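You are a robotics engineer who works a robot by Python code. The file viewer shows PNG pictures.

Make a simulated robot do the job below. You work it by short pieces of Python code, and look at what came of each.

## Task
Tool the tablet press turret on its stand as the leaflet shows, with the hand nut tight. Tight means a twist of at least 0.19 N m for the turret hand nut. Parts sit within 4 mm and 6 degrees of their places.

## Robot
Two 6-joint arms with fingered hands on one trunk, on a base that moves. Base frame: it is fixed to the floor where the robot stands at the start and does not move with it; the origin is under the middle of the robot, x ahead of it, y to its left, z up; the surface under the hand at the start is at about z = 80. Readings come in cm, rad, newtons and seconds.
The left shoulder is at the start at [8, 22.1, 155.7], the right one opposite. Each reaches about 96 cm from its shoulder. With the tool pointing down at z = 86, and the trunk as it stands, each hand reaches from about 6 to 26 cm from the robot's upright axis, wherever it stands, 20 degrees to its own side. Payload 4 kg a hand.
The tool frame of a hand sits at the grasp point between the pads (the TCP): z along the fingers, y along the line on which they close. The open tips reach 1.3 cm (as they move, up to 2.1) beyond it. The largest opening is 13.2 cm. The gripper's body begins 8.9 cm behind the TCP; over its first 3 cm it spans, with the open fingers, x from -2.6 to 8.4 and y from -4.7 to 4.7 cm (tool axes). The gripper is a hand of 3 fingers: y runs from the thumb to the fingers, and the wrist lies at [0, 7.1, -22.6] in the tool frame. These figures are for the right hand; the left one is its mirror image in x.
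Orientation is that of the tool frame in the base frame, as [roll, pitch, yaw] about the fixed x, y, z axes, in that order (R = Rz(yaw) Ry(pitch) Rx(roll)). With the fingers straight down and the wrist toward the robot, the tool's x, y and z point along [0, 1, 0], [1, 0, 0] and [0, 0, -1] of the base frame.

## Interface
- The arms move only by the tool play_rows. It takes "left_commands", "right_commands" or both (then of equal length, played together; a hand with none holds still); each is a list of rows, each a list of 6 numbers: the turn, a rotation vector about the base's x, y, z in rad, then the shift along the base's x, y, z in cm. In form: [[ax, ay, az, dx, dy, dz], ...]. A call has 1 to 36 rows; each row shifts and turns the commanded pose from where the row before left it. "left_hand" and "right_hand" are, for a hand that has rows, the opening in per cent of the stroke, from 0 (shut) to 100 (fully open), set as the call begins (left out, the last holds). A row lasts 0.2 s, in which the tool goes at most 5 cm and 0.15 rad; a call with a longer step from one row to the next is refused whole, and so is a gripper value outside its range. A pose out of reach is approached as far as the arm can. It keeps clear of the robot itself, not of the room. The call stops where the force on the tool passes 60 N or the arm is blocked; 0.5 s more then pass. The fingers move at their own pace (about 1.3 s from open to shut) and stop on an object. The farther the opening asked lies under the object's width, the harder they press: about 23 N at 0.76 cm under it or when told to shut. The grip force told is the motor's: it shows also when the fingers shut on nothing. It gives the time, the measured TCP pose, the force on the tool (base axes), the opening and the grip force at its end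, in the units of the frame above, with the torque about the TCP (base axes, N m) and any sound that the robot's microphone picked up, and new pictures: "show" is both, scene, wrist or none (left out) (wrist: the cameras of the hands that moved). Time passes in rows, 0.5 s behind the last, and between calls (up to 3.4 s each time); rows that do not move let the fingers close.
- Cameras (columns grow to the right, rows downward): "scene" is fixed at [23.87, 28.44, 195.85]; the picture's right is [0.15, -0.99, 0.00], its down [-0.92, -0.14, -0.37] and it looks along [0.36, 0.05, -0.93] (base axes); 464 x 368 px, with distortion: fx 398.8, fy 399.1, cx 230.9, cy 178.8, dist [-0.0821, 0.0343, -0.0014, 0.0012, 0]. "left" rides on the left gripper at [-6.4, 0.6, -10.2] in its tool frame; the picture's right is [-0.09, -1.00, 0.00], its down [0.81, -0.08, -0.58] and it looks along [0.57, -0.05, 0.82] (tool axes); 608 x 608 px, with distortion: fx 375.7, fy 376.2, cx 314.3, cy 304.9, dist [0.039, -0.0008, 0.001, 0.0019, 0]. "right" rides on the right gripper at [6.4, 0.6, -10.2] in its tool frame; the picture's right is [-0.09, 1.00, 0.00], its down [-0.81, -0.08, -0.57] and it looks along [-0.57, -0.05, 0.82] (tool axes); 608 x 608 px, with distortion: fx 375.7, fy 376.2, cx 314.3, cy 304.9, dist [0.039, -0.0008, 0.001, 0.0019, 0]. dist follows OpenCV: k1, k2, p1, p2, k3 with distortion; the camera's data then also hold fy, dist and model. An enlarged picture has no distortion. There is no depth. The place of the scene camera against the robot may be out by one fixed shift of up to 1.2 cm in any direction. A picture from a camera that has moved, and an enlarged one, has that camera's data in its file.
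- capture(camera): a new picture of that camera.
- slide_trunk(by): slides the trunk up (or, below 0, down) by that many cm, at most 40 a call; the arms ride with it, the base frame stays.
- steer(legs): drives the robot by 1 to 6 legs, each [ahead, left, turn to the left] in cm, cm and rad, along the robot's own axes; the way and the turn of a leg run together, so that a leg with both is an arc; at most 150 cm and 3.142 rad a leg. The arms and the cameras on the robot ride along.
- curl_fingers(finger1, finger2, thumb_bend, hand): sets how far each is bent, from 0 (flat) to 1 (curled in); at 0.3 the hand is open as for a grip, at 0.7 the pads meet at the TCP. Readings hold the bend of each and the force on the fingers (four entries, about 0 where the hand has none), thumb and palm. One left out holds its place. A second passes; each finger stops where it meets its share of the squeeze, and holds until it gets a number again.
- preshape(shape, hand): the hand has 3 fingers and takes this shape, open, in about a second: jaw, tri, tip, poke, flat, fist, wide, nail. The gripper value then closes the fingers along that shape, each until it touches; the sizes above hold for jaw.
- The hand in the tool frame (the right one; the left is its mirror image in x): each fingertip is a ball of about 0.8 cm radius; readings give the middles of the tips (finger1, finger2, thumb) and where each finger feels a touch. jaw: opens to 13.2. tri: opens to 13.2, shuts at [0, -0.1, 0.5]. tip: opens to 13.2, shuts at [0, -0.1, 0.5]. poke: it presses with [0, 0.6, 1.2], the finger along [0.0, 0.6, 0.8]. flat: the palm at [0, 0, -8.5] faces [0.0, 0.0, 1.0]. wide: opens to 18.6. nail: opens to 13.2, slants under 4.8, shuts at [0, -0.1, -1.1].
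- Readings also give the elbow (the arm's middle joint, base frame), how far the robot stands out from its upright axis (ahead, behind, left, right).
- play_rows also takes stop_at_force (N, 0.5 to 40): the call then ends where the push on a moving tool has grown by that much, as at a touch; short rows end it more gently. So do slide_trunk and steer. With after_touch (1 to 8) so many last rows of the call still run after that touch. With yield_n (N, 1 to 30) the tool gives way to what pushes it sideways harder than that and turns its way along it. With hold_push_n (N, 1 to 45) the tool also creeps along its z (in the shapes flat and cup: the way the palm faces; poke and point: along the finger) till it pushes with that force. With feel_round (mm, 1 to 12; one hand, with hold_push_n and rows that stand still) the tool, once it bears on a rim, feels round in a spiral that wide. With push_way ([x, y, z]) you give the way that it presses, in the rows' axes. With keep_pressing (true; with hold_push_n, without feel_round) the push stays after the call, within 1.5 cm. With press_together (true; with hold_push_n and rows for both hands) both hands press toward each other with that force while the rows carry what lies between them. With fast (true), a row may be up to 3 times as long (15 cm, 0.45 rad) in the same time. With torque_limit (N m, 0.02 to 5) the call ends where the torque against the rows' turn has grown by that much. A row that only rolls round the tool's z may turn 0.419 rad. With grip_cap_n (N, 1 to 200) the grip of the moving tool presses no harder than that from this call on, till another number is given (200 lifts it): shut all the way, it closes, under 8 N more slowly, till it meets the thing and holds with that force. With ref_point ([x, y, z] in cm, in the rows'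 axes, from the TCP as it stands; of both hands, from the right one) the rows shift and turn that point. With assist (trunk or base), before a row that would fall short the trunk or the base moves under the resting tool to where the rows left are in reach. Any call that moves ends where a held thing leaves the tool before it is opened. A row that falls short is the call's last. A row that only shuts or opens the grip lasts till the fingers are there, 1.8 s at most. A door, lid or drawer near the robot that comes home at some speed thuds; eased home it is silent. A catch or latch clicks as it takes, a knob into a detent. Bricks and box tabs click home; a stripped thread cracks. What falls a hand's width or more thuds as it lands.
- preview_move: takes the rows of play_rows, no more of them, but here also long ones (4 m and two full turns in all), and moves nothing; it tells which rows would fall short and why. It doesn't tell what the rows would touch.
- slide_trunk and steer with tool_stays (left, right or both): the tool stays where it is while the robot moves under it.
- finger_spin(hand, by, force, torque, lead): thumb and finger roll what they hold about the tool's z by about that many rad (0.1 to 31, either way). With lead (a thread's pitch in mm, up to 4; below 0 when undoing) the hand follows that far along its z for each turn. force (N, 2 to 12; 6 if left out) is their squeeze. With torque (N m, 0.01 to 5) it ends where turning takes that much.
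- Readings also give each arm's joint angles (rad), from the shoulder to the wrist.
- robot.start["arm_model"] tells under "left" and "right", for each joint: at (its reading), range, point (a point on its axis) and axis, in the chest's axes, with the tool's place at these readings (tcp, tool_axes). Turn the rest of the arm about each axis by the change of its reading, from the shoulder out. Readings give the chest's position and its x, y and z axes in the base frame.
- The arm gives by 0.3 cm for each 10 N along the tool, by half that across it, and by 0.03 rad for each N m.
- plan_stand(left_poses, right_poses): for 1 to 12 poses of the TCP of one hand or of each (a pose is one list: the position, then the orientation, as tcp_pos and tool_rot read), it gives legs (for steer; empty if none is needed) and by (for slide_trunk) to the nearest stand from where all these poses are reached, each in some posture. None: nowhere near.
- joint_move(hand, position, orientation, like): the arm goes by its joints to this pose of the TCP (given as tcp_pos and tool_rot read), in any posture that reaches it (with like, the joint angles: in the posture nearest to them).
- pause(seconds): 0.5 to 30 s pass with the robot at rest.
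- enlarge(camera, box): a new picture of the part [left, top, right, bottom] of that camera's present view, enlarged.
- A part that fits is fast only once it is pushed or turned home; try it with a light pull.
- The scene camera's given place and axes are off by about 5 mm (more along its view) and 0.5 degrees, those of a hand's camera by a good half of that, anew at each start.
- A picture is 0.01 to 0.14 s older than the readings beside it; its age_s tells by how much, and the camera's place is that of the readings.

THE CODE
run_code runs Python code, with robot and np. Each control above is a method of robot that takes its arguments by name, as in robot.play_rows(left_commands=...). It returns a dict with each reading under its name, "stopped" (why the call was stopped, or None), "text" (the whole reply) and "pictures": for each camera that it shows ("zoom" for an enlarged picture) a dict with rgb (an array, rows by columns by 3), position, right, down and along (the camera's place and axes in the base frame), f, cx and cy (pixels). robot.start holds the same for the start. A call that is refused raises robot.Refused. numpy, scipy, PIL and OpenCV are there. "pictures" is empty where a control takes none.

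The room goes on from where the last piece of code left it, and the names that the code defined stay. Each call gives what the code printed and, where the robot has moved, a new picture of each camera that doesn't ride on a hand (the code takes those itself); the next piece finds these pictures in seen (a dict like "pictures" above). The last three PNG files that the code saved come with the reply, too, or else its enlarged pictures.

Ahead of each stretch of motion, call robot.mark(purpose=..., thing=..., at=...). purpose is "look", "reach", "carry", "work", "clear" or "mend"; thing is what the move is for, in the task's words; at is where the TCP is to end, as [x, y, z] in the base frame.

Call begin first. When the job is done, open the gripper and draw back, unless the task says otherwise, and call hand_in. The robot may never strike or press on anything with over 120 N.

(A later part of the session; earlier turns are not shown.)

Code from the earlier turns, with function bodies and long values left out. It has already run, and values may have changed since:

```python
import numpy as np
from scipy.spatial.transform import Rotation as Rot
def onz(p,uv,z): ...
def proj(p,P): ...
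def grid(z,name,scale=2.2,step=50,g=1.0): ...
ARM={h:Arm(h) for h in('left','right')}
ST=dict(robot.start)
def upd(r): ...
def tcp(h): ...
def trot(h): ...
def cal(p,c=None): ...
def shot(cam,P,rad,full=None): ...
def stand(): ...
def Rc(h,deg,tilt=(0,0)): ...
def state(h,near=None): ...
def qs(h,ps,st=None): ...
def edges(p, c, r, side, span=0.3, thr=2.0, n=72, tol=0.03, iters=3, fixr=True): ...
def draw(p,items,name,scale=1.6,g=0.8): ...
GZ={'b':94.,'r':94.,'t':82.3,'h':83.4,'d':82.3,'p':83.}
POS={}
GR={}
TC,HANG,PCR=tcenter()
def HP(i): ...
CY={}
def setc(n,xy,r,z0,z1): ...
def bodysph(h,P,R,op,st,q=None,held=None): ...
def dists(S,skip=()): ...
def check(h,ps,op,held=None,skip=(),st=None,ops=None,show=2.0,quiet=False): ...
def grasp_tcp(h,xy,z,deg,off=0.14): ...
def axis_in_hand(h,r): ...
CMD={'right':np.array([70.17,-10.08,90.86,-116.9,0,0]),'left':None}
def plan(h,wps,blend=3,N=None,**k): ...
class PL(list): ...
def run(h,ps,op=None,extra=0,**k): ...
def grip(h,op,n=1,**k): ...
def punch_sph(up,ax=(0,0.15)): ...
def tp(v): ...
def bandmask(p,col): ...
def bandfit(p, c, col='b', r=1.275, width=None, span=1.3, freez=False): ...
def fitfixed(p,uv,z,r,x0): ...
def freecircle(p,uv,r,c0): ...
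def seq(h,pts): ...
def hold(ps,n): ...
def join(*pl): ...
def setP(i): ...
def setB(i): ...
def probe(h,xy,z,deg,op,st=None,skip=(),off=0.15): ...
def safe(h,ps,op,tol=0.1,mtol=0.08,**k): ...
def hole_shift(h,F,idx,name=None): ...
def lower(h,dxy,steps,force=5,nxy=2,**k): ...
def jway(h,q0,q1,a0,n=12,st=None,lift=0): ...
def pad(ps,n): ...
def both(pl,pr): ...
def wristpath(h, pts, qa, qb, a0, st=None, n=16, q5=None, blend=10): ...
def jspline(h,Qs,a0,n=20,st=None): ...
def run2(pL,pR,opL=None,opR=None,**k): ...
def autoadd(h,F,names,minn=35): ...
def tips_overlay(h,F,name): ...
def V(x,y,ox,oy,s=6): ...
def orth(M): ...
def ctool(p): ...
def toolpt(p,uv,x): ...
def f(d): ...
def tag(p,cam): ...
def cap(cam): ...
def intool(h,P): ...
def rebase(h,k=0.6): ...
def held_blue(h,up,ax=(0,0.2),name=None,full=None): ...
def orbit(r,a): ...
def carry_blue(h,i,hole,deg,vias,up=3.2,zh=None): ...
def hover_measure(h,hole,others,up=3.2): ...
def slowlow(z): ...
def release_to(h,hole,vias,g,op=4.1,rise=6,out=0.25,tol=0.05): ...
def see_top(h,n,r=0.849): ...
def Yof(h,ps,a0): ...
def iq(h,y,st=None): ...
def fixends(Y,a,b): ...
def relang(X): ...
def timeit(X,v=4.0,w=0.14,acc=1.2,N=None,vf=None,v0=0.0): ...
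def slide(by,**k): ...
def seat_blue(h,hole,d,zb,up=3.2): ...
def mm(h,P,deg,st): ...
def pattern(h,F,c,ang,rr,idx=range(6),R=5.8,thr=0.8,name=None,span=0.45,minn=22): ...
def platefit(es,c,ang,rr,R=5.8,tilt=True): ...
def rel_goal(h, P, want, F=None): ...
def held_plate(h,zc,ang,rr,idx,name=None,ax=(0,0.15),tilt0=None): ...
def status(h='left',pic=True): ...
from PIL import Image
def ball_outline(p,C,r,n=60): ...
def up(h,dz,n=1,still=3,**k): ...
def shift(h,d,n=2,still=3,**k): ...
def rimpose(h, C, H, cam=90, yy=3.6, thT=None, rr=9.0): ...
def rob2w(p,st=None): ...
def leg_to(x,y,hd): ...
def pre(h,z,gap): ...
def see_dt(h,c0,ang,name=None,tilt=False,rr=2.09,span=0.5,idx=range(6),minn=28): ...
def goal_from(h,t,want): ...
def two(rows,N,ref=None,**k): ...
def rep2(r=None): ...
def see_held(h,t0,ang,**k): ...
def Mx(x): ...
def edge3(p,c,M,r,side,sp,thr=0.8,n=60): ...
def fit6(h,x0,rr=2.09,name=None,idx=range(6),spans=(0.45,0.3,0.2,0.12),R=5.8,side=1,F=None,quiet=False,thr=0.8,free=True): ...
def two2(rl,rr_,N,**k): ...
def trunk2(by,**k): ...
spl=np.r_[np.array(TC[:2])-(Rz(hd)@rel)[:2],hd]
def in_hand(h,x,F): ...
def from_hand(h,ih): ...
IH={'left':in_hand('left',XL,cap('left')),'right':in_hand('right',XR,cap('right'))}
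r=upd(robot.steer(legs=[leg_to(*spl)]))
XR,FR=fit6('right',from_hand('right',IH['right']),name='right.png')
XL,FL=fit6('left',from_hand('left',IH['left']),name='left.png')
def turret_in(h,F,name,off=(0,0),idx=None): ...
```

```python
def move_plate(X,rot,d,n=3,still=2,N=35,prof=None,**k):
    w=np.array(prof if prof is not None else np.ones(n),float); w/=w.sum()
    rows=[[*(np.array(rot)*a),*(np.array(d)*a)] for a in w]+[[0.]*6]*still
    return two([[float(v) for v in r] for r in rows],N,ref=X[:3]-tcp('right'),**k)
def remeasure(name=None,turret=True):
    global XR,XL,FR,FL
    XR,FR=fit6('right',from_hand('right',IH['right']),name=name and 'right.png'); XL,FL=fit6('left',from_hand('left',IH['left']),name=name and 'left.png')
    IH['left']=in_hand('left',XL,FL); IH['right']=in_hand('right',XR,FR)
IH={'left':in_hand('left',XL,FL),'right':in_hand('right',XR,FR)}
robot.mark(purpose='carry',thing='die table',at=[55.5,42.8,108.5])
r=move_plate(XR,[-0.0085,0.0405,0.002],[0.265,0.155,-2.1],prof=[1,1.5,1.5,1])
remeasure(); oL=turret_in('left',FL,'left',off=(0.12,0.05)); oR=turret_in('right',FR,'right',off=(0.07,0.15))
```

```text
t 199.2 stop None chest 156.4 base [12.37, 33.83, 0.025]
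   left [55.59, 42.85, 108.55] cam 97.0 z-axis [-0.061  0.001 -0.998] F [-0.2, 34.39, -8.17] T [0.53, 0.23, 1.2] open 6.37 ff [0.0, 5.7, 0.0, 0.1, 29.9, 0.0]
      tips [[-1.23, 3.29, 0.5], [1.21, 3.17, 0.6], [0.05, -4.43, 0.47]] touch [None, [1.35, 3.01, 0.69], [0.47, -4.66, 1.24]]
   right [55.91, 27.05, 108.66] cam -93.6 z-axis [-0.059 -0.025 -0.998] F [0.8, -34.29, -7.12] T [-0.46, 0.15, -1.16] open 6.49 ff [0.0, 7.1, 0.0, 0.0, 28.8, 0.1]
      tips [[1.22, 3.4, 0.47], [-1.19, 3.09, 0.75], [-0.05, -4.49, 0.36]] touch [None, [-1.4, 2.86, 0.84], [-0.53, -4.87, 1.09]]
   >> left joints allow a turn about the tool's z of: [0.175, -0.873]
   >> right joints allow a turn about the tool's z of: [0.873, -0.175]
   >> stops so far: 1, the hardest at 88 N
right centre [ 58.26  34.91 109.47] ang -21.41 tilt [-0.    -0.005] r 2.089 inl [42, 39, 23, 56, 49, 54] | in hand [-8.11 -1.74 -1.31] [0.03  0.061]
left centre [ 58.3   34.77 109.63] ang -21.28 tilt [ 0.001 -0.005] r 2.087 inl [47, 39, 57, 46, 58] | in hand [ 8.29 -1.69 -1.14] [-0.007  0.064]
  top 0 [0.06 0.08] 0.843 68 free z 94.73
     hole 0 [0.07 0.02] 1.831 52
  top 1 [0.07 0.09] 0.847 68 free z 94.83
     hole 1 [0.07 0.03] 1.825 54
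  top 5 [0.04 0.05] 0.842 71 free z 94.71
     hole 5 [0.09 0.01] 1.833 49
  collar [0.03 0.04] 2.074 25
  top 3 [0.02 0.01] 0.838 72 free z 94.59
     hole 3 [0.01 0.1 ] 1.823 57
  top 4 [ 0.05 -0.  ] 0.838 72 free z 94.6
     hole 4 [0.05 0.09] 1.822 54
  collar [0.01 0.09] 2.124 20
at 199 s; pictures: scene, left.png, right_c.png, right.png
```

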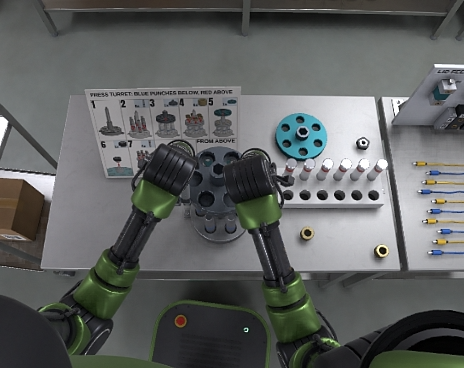

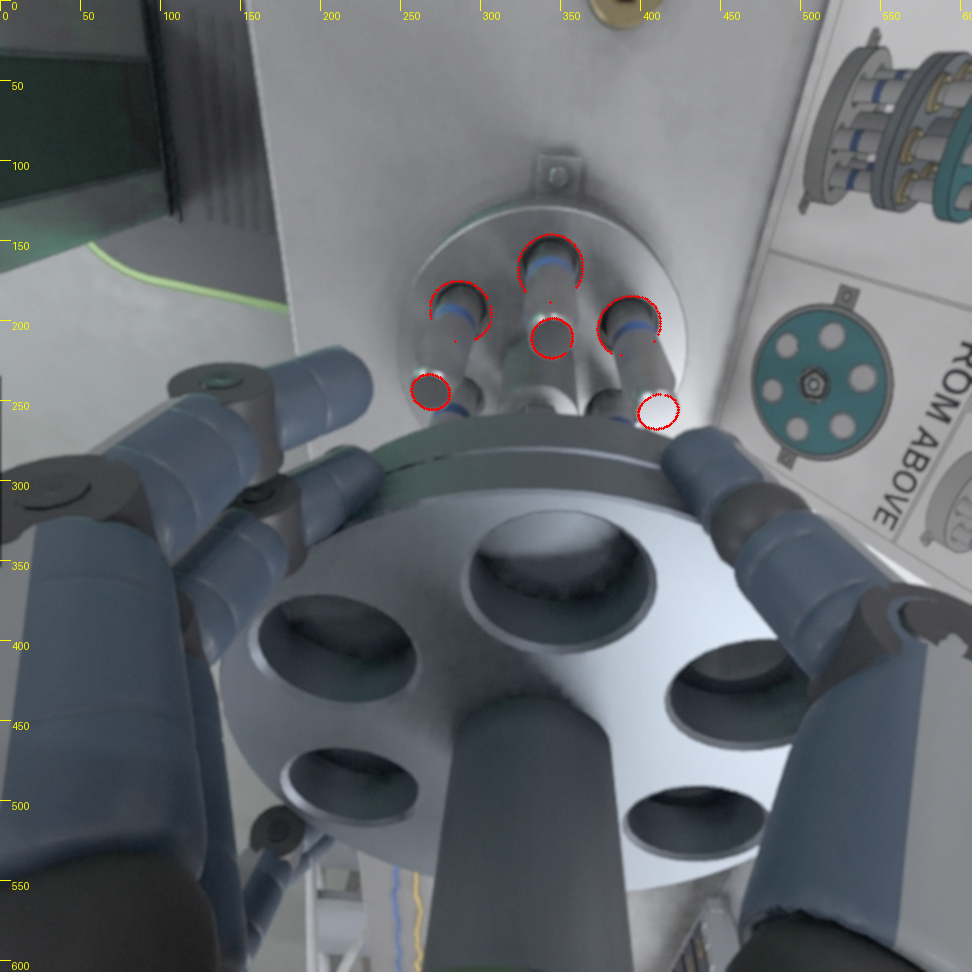

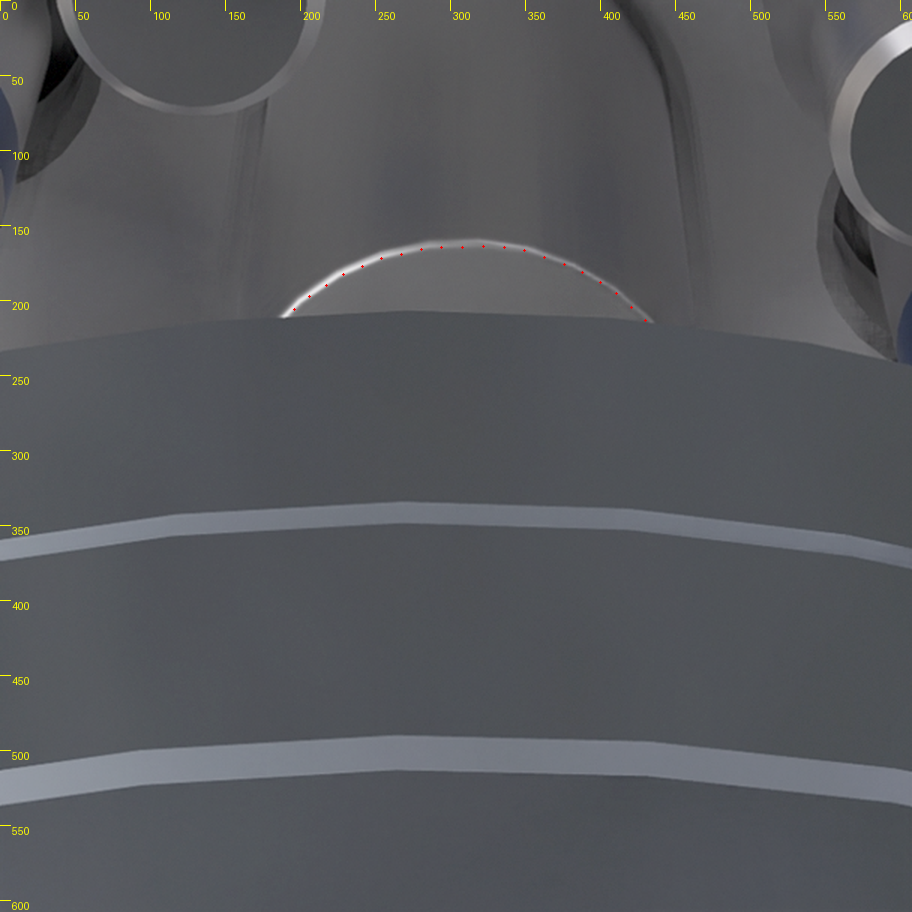

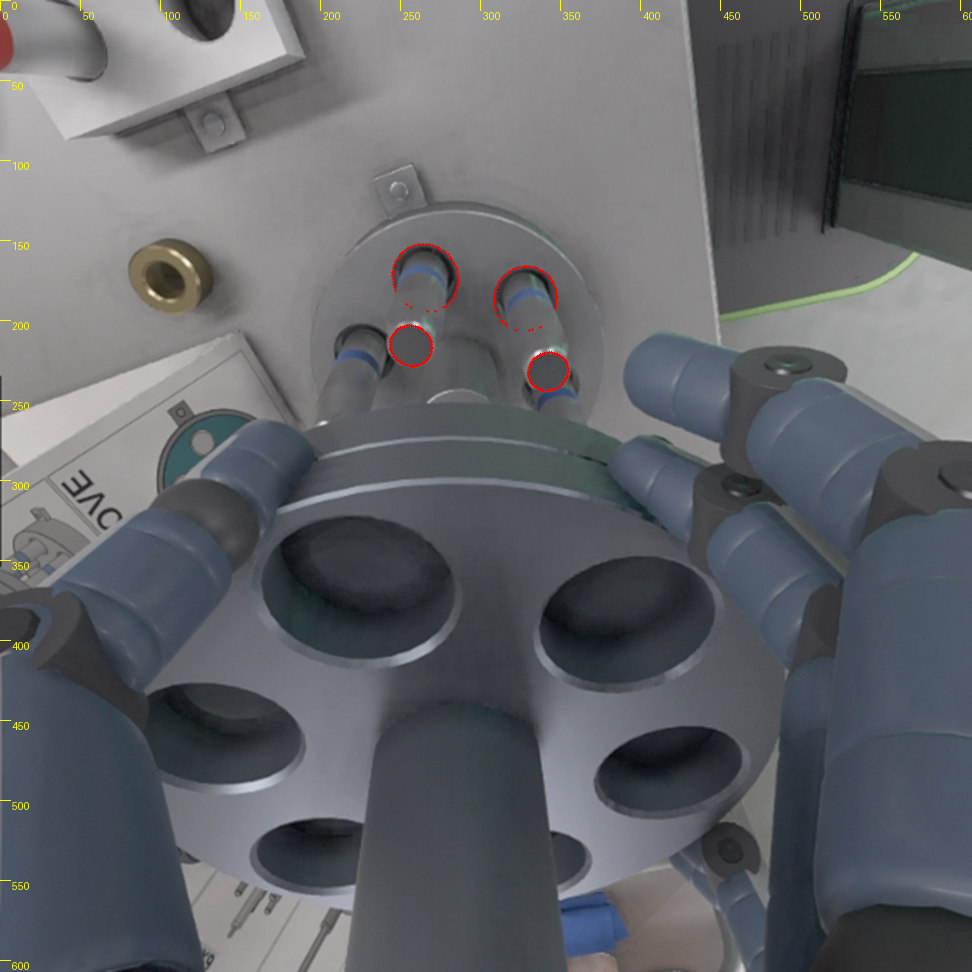

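```python
robot.mark(purpose='carry',thing='die table',at=[55.6,42.8,105.0])
r=move_plate(XR,[0,0.007,-0.001],[-0.01,0.0,-3.5],prof=[0.4,0.4,0.35,0.35,0.4,0.5,0.6,0.5]); print(ST['left_wrist_force'],ST['right_wrist_force'])
remeasure(name=True)
```

```text
t 201.4 stop None chest 156.4 base [12.37, 33.83, 0.025]
   left [55.42, 42.83, 105.02] cam 96.9 z-axis [-0.072  0.007 -0.997] F [-0.91, 34.8, -8.1] T [0.47, 0.24, 1.18] open 6.4 ff [0.0, 6.2, 0.1, 0.0, 29.0, 0.1]
      tips [[-1.23, 3.29, 0.5], [1.21, 3.17, 0.6], [0.05, -4.43, 0.47]] touch [None, [1.38, 3.01, 0.71], [0.51, -4.68, 1.27]]
   right [55.88, 27.07, 105.15] cam -93.7 z-axis [-0.065 -0.028 -0.997] F [0.88, -34.17, -7.45] T [-0.46, 0.15, -1.17] open 6.5 ff [0.0, 6.2, 0.1, 0.1, 29.2, 0.1]
      tips [[1.22, 3.4, 0.47], [-1.19, 3.09, 0.75], [0.06, -4.59, 0.45]] touch [None, [-1.45, 2.91, 0.69], [-0.48, -4.91, 1.08]]
   >> left joints allow a turn about the tool's z of: [0.175, -0.873]
   >> right joints allow a turn about the tool's z of: [0.873, -0.349]
   >> stops so far: 1, the hardest at 88 N
[-0.1, 34.0, -7.8] [0.7, -33.8, -8.0]
right centre [ 58.18  35.02 106.16] ang -21.57 tilt [-0.001 -0.001] r 2.089 inl [46, 39, 23, 55, 50, 55] | in hand [-8.11 -1.77 -1.29] [0.029 0.064]
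left centre [ 58.28  34.81 106.2 ] ang -22.17 tilt [0.021 0.008] r 2.087 inl [24, 24, 51, 20, 13, 5] | in hand [ 8.2  -1.63 -1.11] [0.01  0.064]
at 201 s; pictures: scene, right.png, left.png
```

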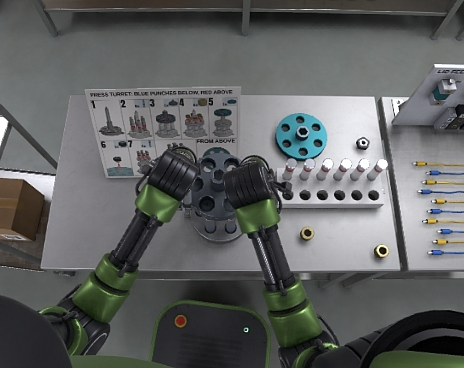

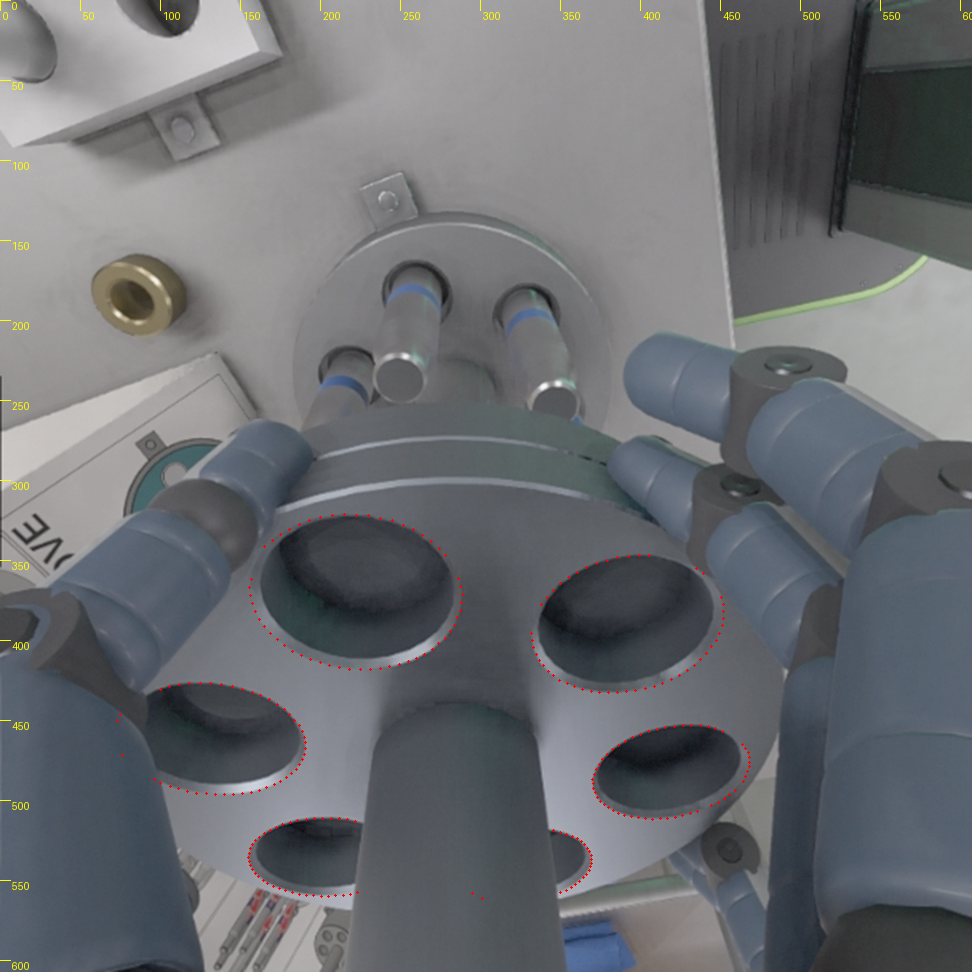

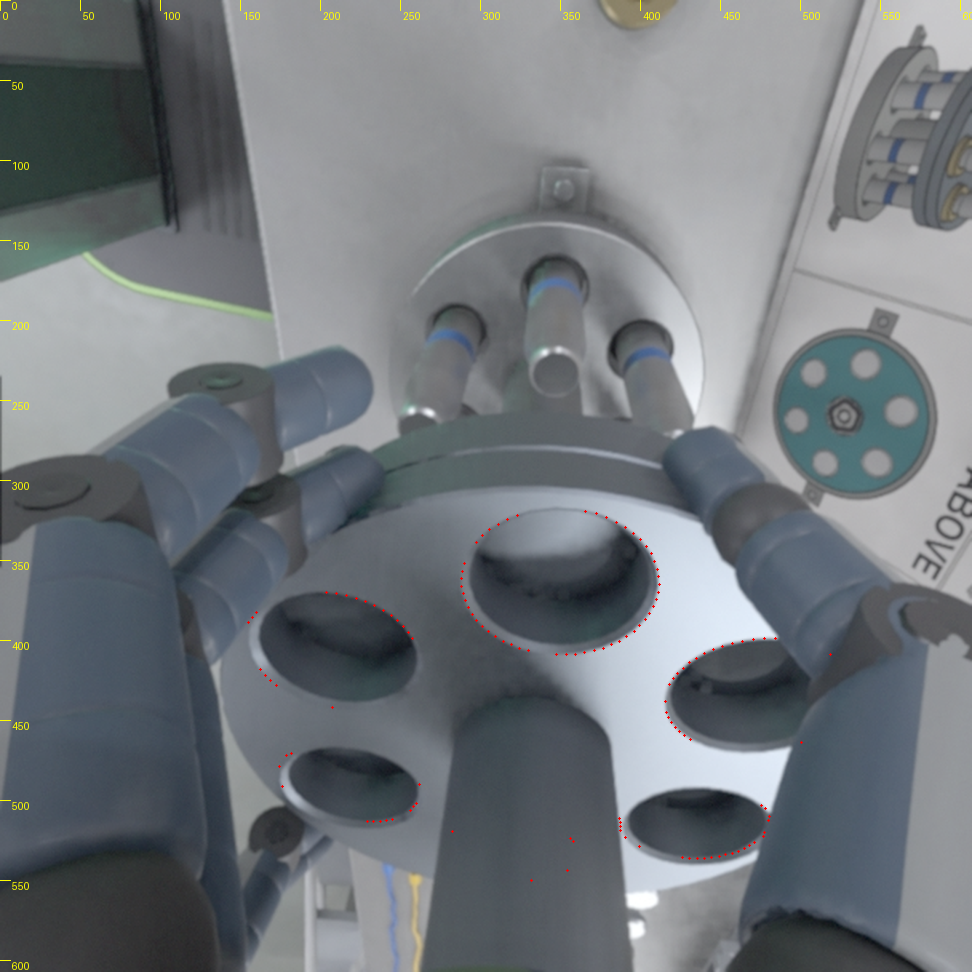

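```python
robot.mark(purpose='carry',thing='die table',at=[55.5,42.8,97.8])
r=trunk2(-7.2)
XR,FR=fit6('right',from_hand('right',IH['right']),name='right.png'); IH['right']=in_hand('right',XR,FR)
XL,FL=fit6('left',XR+np.array([0.05,-0.1,0.1,0,0,0,0]),spans=(0.3,0.2,0.12,0.1)); IH['left']=in_hand('left',XL,FL)
Image.fromarray(FL['rgb']).save('l.png')
```

```text
t 202.9 stop None chest 149.24 base [12.38, 33.83, 0.025]
   left [55.44, 42.87, 97.91] cam 97.1 z-axis [-0.07   0.007 -0.998] F [-0.6, 36.0, -7.6] T [0.52, 0.24, 1.23] open 6.43 ff [0.1, 6.1, 0.0, 0.0, 30.8, 0.1]
      tips [[-1.23, 3.29, 0.5], [1.26, 3.09, 0.5], [-0.01, -4.51, 0.49]] touch [None, [1.48, 3.01, 0.63], [0.46, -4.62, 1.24]]
   right [56.06, 27.11, 97.95] cam -93.8 z-axis [-0.067 -0.027 -0.997] F [0.4, -35.1, -7.3] T [-0.5, 0.17, -1.14] open 6.53 ff [0.1, 7.4, 0.0, 0.0, 29.4, 0.0]
      tips [[1.22, 3.4, 0.47], [-1.19, 3.09, 0.75], [0.06, -4.59, 0.45]] touch [None, [-1.43, 2.86, 0.83], [-0.5, -4.81, 1.03]]
   >> stops so far: 1, the hardest at 88 N
right centre [58.24 34.9  98.98] ang -21.47 tilt [ 0.001 -0.001] r 2.089 inl [41, 38, 23, 51, 45, 56] | in hand [-8.09 -1.78 -1.28] [0.031 0.065]
left centre [58.36 34.66 98.86] ang -21.5 tilt [ 0.002 -0.004] r 2.088 inl [53, 39, 57, 48, 58, 4] | in hand [ 8.26 -1.72 -1.15] [-0.014  0.07 ]
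at 203 s; pictures: scene, right.png, l.png
```

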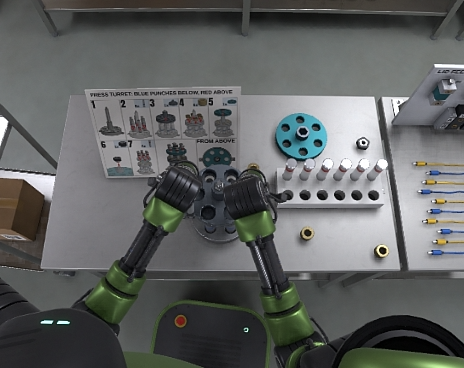

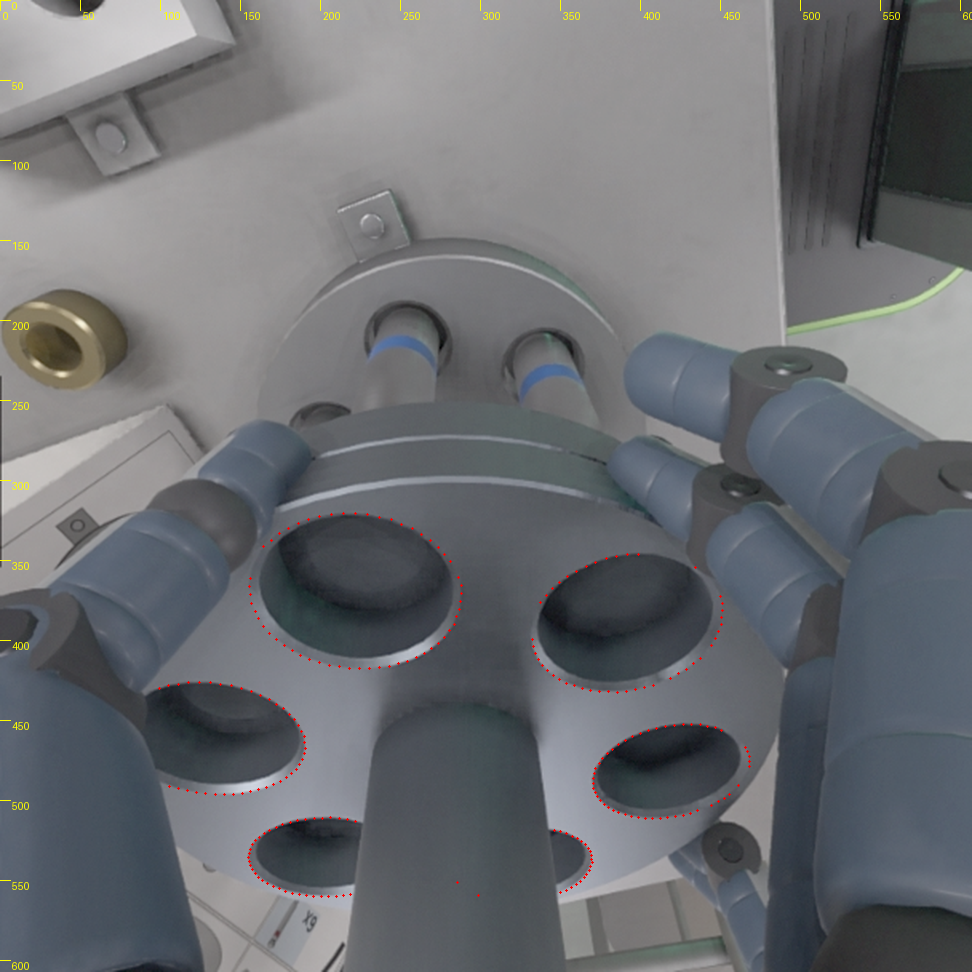

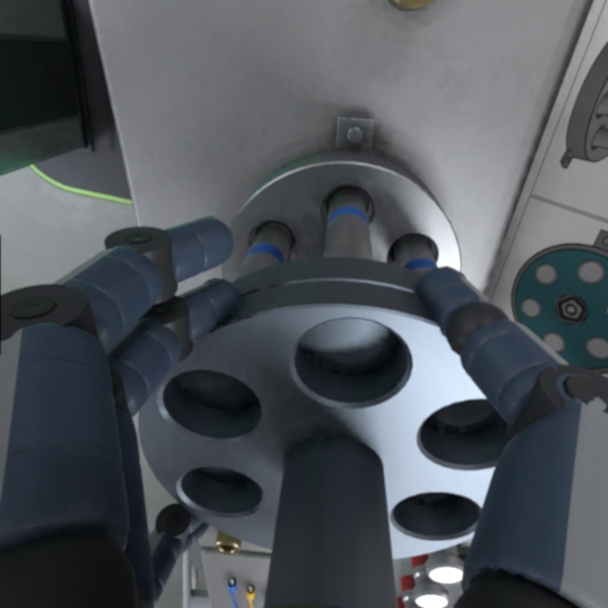

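```python
robot.mark(purpose='carry',thing='die table',at=[55.5,42.8,94.2])
r=move_plate(XR,[0,0.002,0],[0,0,-3.7],N=33,prof=[0.35,0.3,0.3,0.35,0.5,0.6,0.6,0.45,0.25]); print(ST['left_wrist_force'],ST['right_wrist_force'])
XR,FR=fit6('right',from_hand('right',IH['right']),name='right.png'); IH['right']=in_hand('right',XR,FR)
XL,FL=fit6('left',XR+np.array([0.05,-0.1,0.0,0,0,0,0]),spans=(0.3,0.2,0.12,0.1),name='left.png'); IH['left']=in_hand('left',XL,FL)
```

```text
t 205.2 stop None chest 149.25 base [12.38, 33.83, 0.025]
   left [55.48, 42.91, 94.27] cam 96.8 z-axis [-0.072  0.006 -0.997] F [-0.43, 32.49, -8.04] T [0.44, 0.18, 1.16] open 6.43 ff [0.0, 5.3, 0.1, 0.0, 28.6, 0.1]
      tips [[-1.23, 3.29, 0.5], [1.26, 3.09, 0.5], [-0.01, -4.51, 0.49]] touch [None, [1.39, 2.98, 0.52], [0.45, -4.68, 1.17]]
   right [55.9, 27.06, 94.28] cam -93.8 z-axis [-0.066 -0.026 -0.997] F [1.64, -32.5, -7.24] T [-0.45, 0.15, -1.19] open 6.51 ff [0.0, 6.0, 0.1, 0.0, 28.6, 0.1]
      tips [[1.22, 3.4, 0.47], [-1.19, 3.09, 0.75], [0.06, -4.59, 0.45]] touch [None, [-1.37, 2.96, 0.7], [-0.53, -4.89, 1.15]]
   >> left joints allow a turn about the tool's z of: [0.175, -1.222]
   >> right joints allow a turn about the tool's z of: [0.873, -0.349]
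   >> stops so far: 1, the hardest at 88 N
[0.2, 33.0, -8.0] [0.9, -32.7, -7.1]
right centre [58.18 34.93 95.27] ang -21.47 tilt [ 0.001 -0.002] r 2.089 inl [43, 38, 25, 53, 48, 54] | in hand [-8.1  -1.79 -1.27] [0.031 0.066]
left centre [58.36 34.74 95.17] ang -21.53 tilt [ 0.    -0.002] r 2.087 inl [48, 41, 57, 51, 60] | in hand [ 8.27 -1.73 -1.12] [-0.013  0.071]
at 205 s; pictures: scene, right.png, left.png
```

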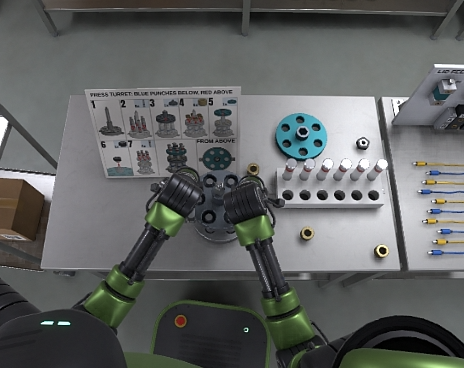

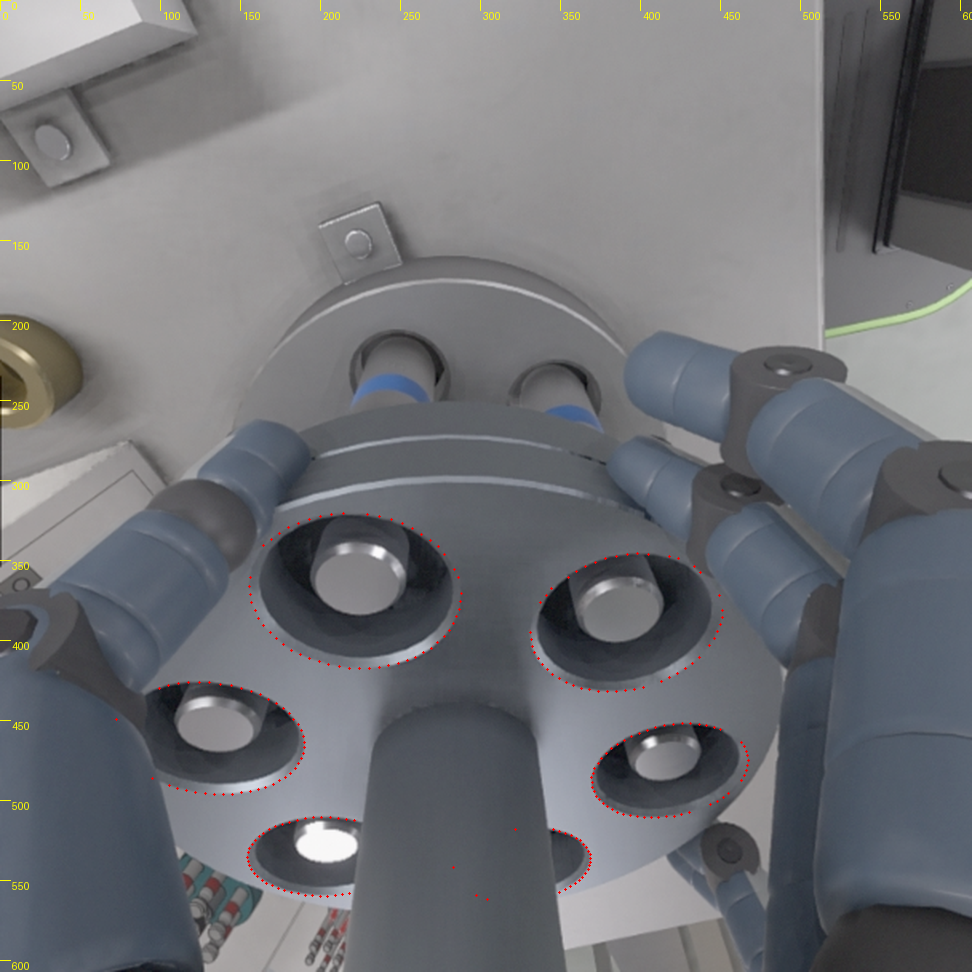

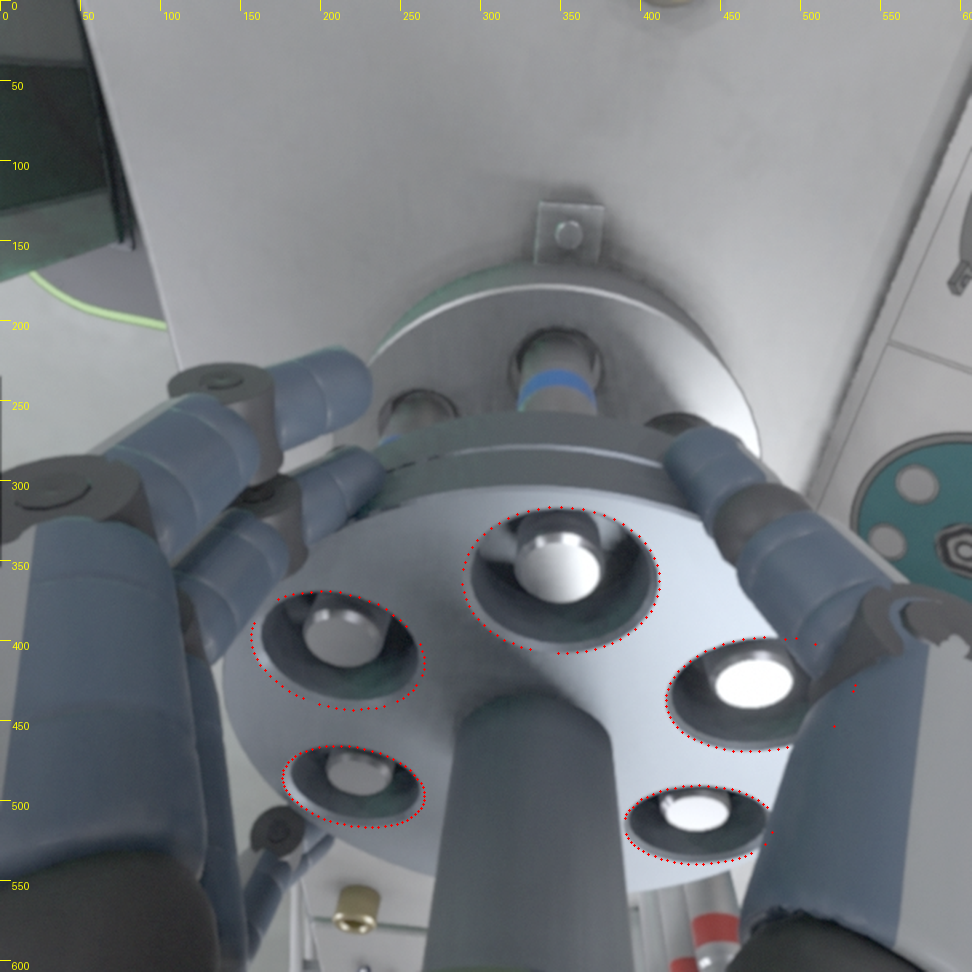

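```python
robot.mark(purpose='carry',thing='die table',at=[55.5,42.9,93.7])
r=move_plate(XR,[0,0,0],[0,0,-0.7],N=23,prof=[0.2,0.18,0.14,0.1,0.08],still=2); print(ST['left_wrist_force'],ST['right_wrist_force'])
XR,FR=fit6('right',from_hand('right',IH['right']),spans=(0.3,0.2,0.12,0.1)); IH['right']=in_hand('right',XR,FR)
XL,FL=fit6('left',XR+np.array([0.15,-0.15,0.0,0,0,0,0]),spans=(0.3,0.2,0.12,0.1),name='left.png'); IH['left']=in_hand('left',XL,FL)
```

```text
t 206.8 stop None chest 149.27 base [12.37, 33.83, 0.025]
   left [55.57, 42.96, 93.93] cam 96.3 z-axis [-0.06  -0.005 -0.998] F [-0.1, 25.35, -0.34] T [0.35, 0.03, 0.91] open 6.39 ff [0.1, 4.8, 0.1, 0.0, 22.8, 0.1]
      tips [[-1.23, 3.29, 0.5], [1.26, 3.09, 0.5], [0.05, -4.36, 0.44]] touch [None, [1.37, 2.88, 0.68], [0.49, -4.74, 1.11]]
   right [55.96, 26.89, 93.99] cam -93.0 z-axis [-0.056 -0.017 -0.998] F [0.01, -23.22, 1.83] T [-0.27, -0.03, -0.84] open 6.49 ff [0.1, 5.4, 0.0, 0.1, 21.0, 0.0]
      tips [[1.22, 3.4, 0.47], [-1.17, 3.01, 0.8], [0.06, -4.59, 0.45]] touch [None, [-1.42, 2.82, 0.65], [-0.51, -4.88, 1.1]]
   >> left joints allow a turn about the tool's z of: [0.175, -1.222]
   >> right joints allow a turn about the tool's z of: [1.222, -0.175]
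   >> stops so far: 1, the hardest at 88 N
[-1.3, 24.2, -0.5] [1.2, -23.6, 1.6]
right centre [58.21 34.8  94.91] ang -21.52 tilt [ 0. -0.] r 2.089 inl [44, 39, 23, 53, 48, 52] | in hand [-8.16 -1.86 -1.23] [0.019 0.055]
left centre [58.39 34.82 94.79] ang -21.54 tilt [0.002 0.001] r 2.088 inl [49, 40, 58, 49, 59, 8] | in hand [ 8.33 -1.78 -1.09] [-0.002  0.061]
at 207 s; pictures: scene, left.png
```

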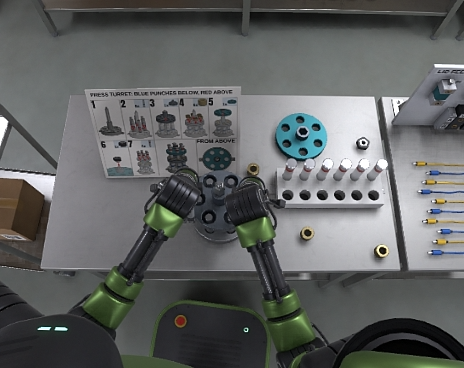

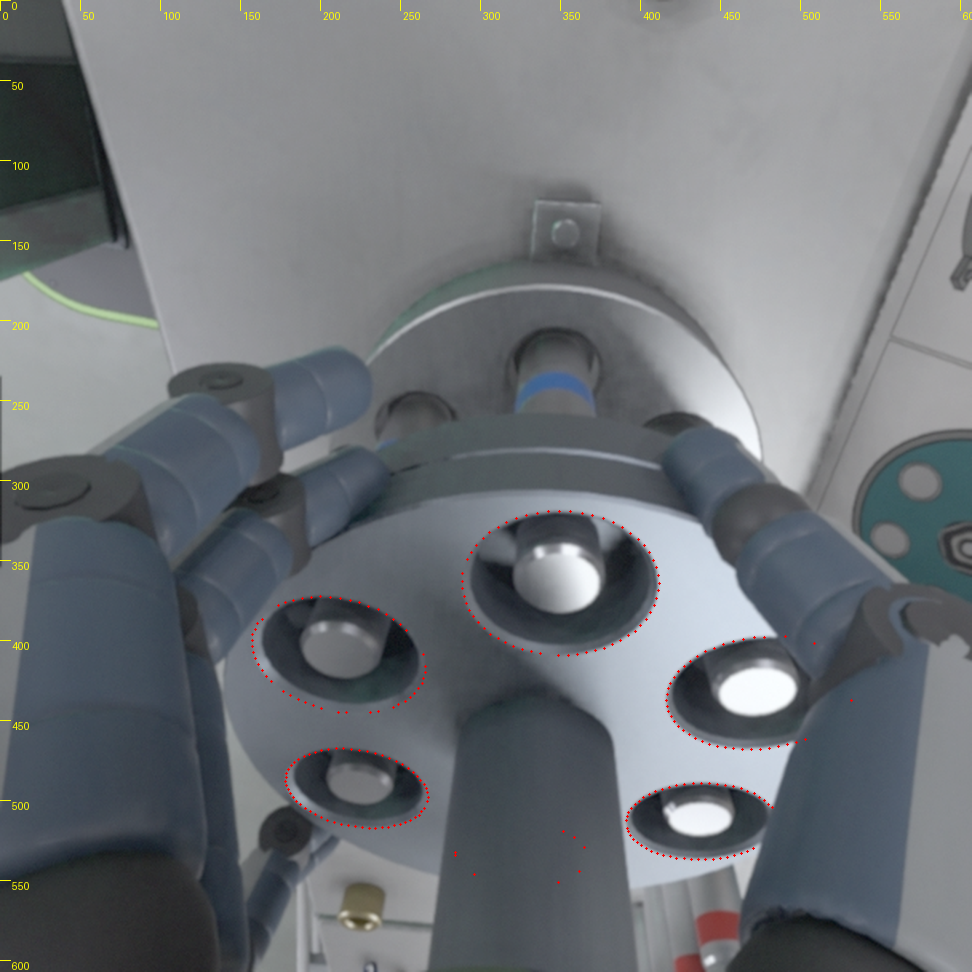

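```python
TCn=np.array([58.28,34.83])
setc('dt',TCn,8.3,91.5,94.85); setc('dthub',TCn,2.1,91.5,100.55)
for k in list(CY):
    if k.startswith('P'): CY.pop(k)
setc('cage',TCn,7.1,80,91.5)
s=stand(); print(s)
def scan(h,xy,z,degs,op,st,skip=()):
    out=[]
    for deg in degs:
        g=grasp_tcp(h,xy,z,deg,0.12); R=Rc(h,deg); q=qs(h,[(g[:3],R)],st)[0]
        if np.isnan(q[0]): out.append('%d:--'%deg); continue
        d=dists(bodysph(h,g[:3],R,op,st,q),skip); n=min(d,key=d.get); m=ARM[h].margin(q)
        out.append('%d:%s%.2f/%.1f%s'%(deg,'*' if m>0.15 and d[n]>0.3 else '',m,d[n],n if d[n]<1 else ''))
    return ' '.join(out)
for ch in (148.9,142):
    st=(*s[:3],ch); print('chest',ch)
    for h,holes in (('left',(0,5,4)),('right',(3,4,5))):
        for i in holes:
            a=np.degrees(HANG[i]); a=a%360 if h=='left' else a%360-360
            print(h,'h',i,scan(h,HP(i),96.4,a+np.arange(-45,46,15),5.0,st,('dt',)))
    for h,ds,degs in(('left',('d0','d1'),range(60,200,15)),('right',('d1','d2','d3'),range(-60,-200,-15))):
        for n in ds: print(h,n,scan(h,CY[n][:2],82.4,degs,5.5,st,(n,'bench')))
```

```text
(12.37, 33.83, 0.025, 148.87)
chest 148.9
left h 0 53:0.15/1.0 68:-0.11/1.6 83:*0.20/1.0 98:*0.49/0.7stud 113:*0.54/1.2 128:*0.39/0.9dthub 143:0.23/-0.1dthub
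left h 5 113:*0.46/1.1 128:*0.30/1.6 143:0.14/1.0 158:-0.02/0.7stud 173:-0.17/1.2 188:-0.30/1.0dthub 203:-0.41/-0.0dthub
left h 4 173:-0.19/1.2 188:-0.31/1.6 203:-0.41/1.0 218:-0.48/0.7stud 233:-0.50/1.2 248:-0.48/1.0dthub 263:-0.41/-0.1dthub
right h 3 -126:0.40/-0.0dthub -111:*0.55/1.0dthub -96:*0.47/1.2 -81:*0.18/0.7stud -66:-0.13/1.0 -51:*0.16/1.6 -36:*0.45/1.1
right h 4 -186:-0.29/-0.1dthub -171:-0.15/1.0dthub -156:0.00/1.2 -141:*0.16/0.7stud -126:*0.32/1.0 -111:*0.48/1.6 -96:*0.53/1.2
right h 5 -246:-0.51/-0.1dthub -231:-0.53/0.9dthub -216:-0.50/1.2 -201:-0.43/0.7stud -186:-0.33/1.0 -171:-0.20/1.6 -156:-0.06/1.2
left d0 60:*0.57/6.1 75:*0.17/5.6 90:-0.01/5.3 105:*0.41/5.2 120:*0.76/5.5 135:*0.84/4.9 150:*0.67/4.2 165:*0.50/3.9 180:*0.34/4.0 195:*0.20/3.8
left d1 60:-0.08/-0.3stud 75:0.32/-0.3stud 90:*0.59/0.6stud 105:*0.44/2.4 120:-- 135:-- 150:-- 165:-- 180:-- 195:--
right d1 -60:*0.28/1.3 -75:-0.11/1.3 -90:*0.33/0.3r0 -105:*0.70/0.5r0 -120:*0.96/0.5leaflet -135:0.86/-0.3leaflet -150:0.72/-0.8leaflet -165:0.59/-1.3leaflet -180:0.29/-1.2leaflet -195:--
right d2 -60:*0.80/2.6 -75:*0.46/2.3 -90:0.03/2.4 -105:0.14/2.7 -120:*0.55/3.4 -135:*0.87/4.3 -150:*0.77/5.5 -165:*0.60/6.6 -180:*0.43/5.4 -195:*0.27/4.3
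right d3 -60:*0.64/7.7 -75:*0.81/7.4 -90:*0.82/7.4 -105:*0.49/7.8 -120:0.09/8.7 -135:0.06/9.9 -150:*0.47/11.2 -165:*0.80/12.0 -180:*0.82/10.8 -195:*0.66/9.6
chest 142
left h 0 53:0.11/1.0 68:-0.11/1.6 83:*0.16/1.0 98:*0.41/0.7stud 113:*0.37/1.2 128:*0.23/0.9dthub 143:0.09/-0.1dthub
left h 5 113:*0.29/1.1 128:0.14/1.6 143:-0.01/1.0 158:-0.16/0.7stud 173:-0.31/1.2 188:-0.45/1.0dthub 203:-0.57/-0.0dthub
left h 4 173:-0.33/1.2 188:-0.47/1.6 203:-0.58/1.0 218:-0.66/0.7stud 233:-0.69/1.2 248:-0.66/1.0dthub 263:-0.58/-0.1dthub
right h 3 -126:0.24/-0.0dthub -111:*0.38/1.0dthub -96:*0.39/1.2 -81:0.14/0.7stud -66:-0.13/1.0 -51:0.12/1.6 -36:*0.38/1.1
right h 4 -186:-0.43/-0.1dthub -171:-0.29/1.0dthub -156:-0.14/1.2 -141:0.01/0.7stud -126:*0.16/1.0 -111:*0.30/1.6 -96:*0.38/1.2
right h 5 -246:-0.69/-0.1dthub -231:-0.72/0.9dthub -216:-0.68/1.2 -201:-0.60/0.7stud -186:-0.48/1.0 -171:-0.34/1.6 -156:-0.20/1.2
left d0 60:*0.47/6.1 75:0.13/5.6 90:-0.03/5.3 105:*0.33/5.2 120:*0.65/5.5 135:*0.68/4.9 150:*0.51/4.2 165:*0.34/3.9 180:*0.18/4.0 195:0.03/3.8
left d1 60:-0.10/-2.5stud 75:0.22/-2.9stud 90:0.58/-1.4stud 105:0.89/-0.4stud 120:*0.79/0.7stud 135:0.64/0.0leaflet 150:0.39/-1.1leaflet 165:-- 180:-- 195:--
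right d1 -60:*0.21/1.3 -75:-0.12/1.3 -90:*0.25/0.3r0 -105:*0.58/0.5r0 -120:*0.82/0.5leaflet -135:0.68/-0.3leaflet -150:0.53/-0.8leaflet -165:0.40/-1.3leaflet -180:0.27/-1.2leaflet -195:0.18/-1.3leaflet
right d2 -60:*0.65/2.6 -75:*0.37/2.3 -90:0.01/2.4 -105:0.10/2.7 -120:*0.46/3.4 -135:*0.65/4.3 -150:*0.61/5.5 -165:*0.44/6.6 -180:*0.27/5.4 -195:0.12/4.3
right d3 -60:*0.49/7.7 -75:*0.65/7.4 -90:*0.71/7.4 -105:*0.41/7.8 -120:0.06/8.7 -135:0.03/9.9 -150:*0.38/11.2 -165:*0.69/12.0 -180:*0.66/10.8 -195:*0.50/9.6
at 207 s; pictures: none, as the robot has not moved
```

```python
print(GZ,GR,{k:np.round(v,2) for k,v in POS.items() if k[0]=='d'})
sL=state('left',near=96); sR=state('right',near=-93); print(sL,sR)
CMD['left']=sL+np.array([0.15,-0.45,0.1,-1.4,-0.015,0]); CMD['right']=sR+np.array([-0.1,0.25,-0.1,1.4,0.015,0])
gL=grasp_tcp('left',CY['d0'][:2],88.0,112,0.1); gR=grasp_tcp('right',CY['d2'][:2],88.0,-126,0.1); print(gL,gR)
pL=plan('left',[[55.6,46.0,94.0,99,0,0.03],gL],blend=3,v=3.5); pR=plan('right',[[55.9,23.5,94.0,-98,0,0.03],[56,14,92,-118],gR],blend=3,v=3.5)
n=max(len(pL),len(pR))-1
pL=plan('left',[[55.6,46.0,94.0,99,0,0.03],gL],blend=3,v=3.5,N=n)
check('left',pL,6.5,ops=pR); check('right',pR,6.5,ops=pL); print(np.round(pL.Y,2)); print(np.round(pR.Y,2))
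```

```text
{'b': np.float64(94.09438483655991), 'r': np.float64(94.08875584544437), 't': np.float64(82.40291514107737), 'h': np.float64(83.7724951041887), 'd': np.float64(82.58253767654801), 'p': np.float64(83.68884344963186)} {'b': np.float64(0.8501360112434213), 'd': np.float64(1.7405927676722488), 'h': np.float64(1.827654543684496), 'r': np.float64(1.3477822659909897), 't': np.float64(1.5047940830273037), 'p': np.float64(2.0830245615947303)} {'d1': array([73.7 , 27.09, 82.58]), 'd2': array([55.94,  8.65, 82.58]), 'd3': array([ 53.85, -13.53,  82.58]), 'd0': array([57.54, 53.41, 82.58])}
[55.57  42.96  93.93  96.294 -0.005  0.06 ] [ 55.96   26.89   93.99  -93.08   -0.017   0.056]
[ 57.633  53.445  88.    112.   ] [  56.019    8.594   88.    -126.   ]
left rows 9 joint margin 0.39 at 0.0 elbow min 1.83 max joint step 0.05 near: {'dt': (-0.98, 0.0), 'cage': (1.29, 0.0)}
right rows 9 joint margin 0.38 at 0.0 elbow min 1.89 max joint step 0.08 near: {'dt': (-1.15, 0.0), 'cage': (1.1, 0.0), 'hex': (1.86, 0.0)}
[[ 55.72  42.51  94.03  94.89  -0.02   0.06]
 [ 55.71  42.92  94.02  95.39  -0.02   0.06]
 [ 55.68  43.95  93.98  96.62  -0.01   0.05]
 [ 55.72  45.58  93.73  98.7   -0.     0.04]
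 [ 56.01  47.44  92.78 101.55  -0.     0.02]
 [ 56.52  49.37  91.28 104.88  -0.     0.02]
 [ 56.99  51.09  89.9  107.89   0.     0.01]
 [ 57.33  52.34  88.89 110.08   0.     0.  ]
 [ 57.55  53.13  88.25 111.45   0.     0.  ]
 [ 57.63  53.44  88.   112.     0.     0.  ]]
[[  55.86   27.14   93.89  -91.68   -0.      0.06]
 [  55.87   26.48   93.91  -92.83   -0.      0.05]
 [  55.89   24.78   93.92  -95.83   -0.      0.04]
 [  55.92   22.06   93.67 -101.09   -0.      0.03]
 [  55.95   18.86   93.02 -107.76   -0.      0.02]
 [  55.98   15.68   92.31 -114.41    0.      0.01]
 [  56.     12.72   91.   -119.83    0.      0.  ]
 [  56.01   10.49   89.4  -123.19    0.      0.  ]
 [  56.02    9.12   88.39 -125.22    0.      0.  ]
 [  56.02    8.59   88.   -126.      0.      0.  ]]
at 207 s; pictures: none, as the robot has not moved
```

```python
robot.mark(purpose='reach',thing='brass dies',at=[float(v) for v in gL[:3]])
r=run2(pL,pR,6.5,6.5)
def see_die(h,xy,z=82.58,name=None,F=None,span=0.45):
    F=F or cap(h); P=np.r_[xy,z]; p=shot(h,P,2.5,F); e=edges(p,P,1.74,-1,span=span,thr=1.0)
    c=freecircle(p,e['uv'],1.74,e['c']); t=F['Rt'].T@(c-F['tcp']); print(h,'die',np.round(e['c'],2),'r',round(e['r'],3),len(e['uv']),'free',np.round(c,2),'in hand',np.round(t,2))
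    if name: draw(p,[e],name,1.3,g=0.8)
    return c,t,F
cL,tL,FL=see_die('left',CY['d0'][:2],name='left.png'); cR,tR,FR=see_die('right',CY['d2'][:2],name='right.png')
print(ST['left_fingertips'],ST['right_fingertips'])
```

```text
t 209.0 stop None left tcp [57.7, 53.0, 88.0] cam 111.5 z-axis [ 0.004 -0.008 -1.   ] F [-0.3, -0.7, -0.4] T [0.01, -0.01, -0.01] open 6.59 grip 0.0 q [-0.194, -0.175, 0.0, 1.826, -0.384, -1.056, -2.51] chest 149.27
  >> left joints allow a turn about the tool's z of: [0.349, -1.571]
  >> right joints allow a turn about the tool's z of: [1.396, -0.349]
  >> stops so far: 1, the hardest at 88 N
   err [ 0.067 -0.445  0.    -0.468 -0.008 -0.004]
t 209.0 stop None right tcp [55.98, 9.15, 88.22] cam -125.6 z-axis [ 0.004  0.007 -1.   ] F [0.5, -0.2, -0.6] T [-0.01, -0.01, 0.03] open 6.52 grip 0.0 q [-0.021, -0.237, 0.0, 1.888, -0.456, -1.107, -2.379] chest 149.27
  >> left joints allow a turn about the tool's z of: [0.349, -1.571]
  >> right joints allow a turn about the tool's z of: [1.396, -0.349]
  >> stops so far: 1, the hardest at 88 N
   err [-0.039  0.556  0.22   0.35   0.007 -0.004]
left die [57.75 53.51 82.58] r 1.74 72 free [57.75 53.51 82.58] in hand [-0.47 -0.26  5.5 ]
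right die [55.82  8.68 82.58] r 1.737 59 free [55.82  8.69 82.55] in hand [ 0.36 -0.17  5.65]
[[-1.18, 3.91, 0.45], [1.11, 4.14, 0.57], [0.02, -4.13, 0.52]] [[1.22, 3.94, 0.44], [-1.2, 3.96, 0.52], [0.06, -4.16, 0.4]]
at 209 s; pictures: scene, left.png, right.png
```

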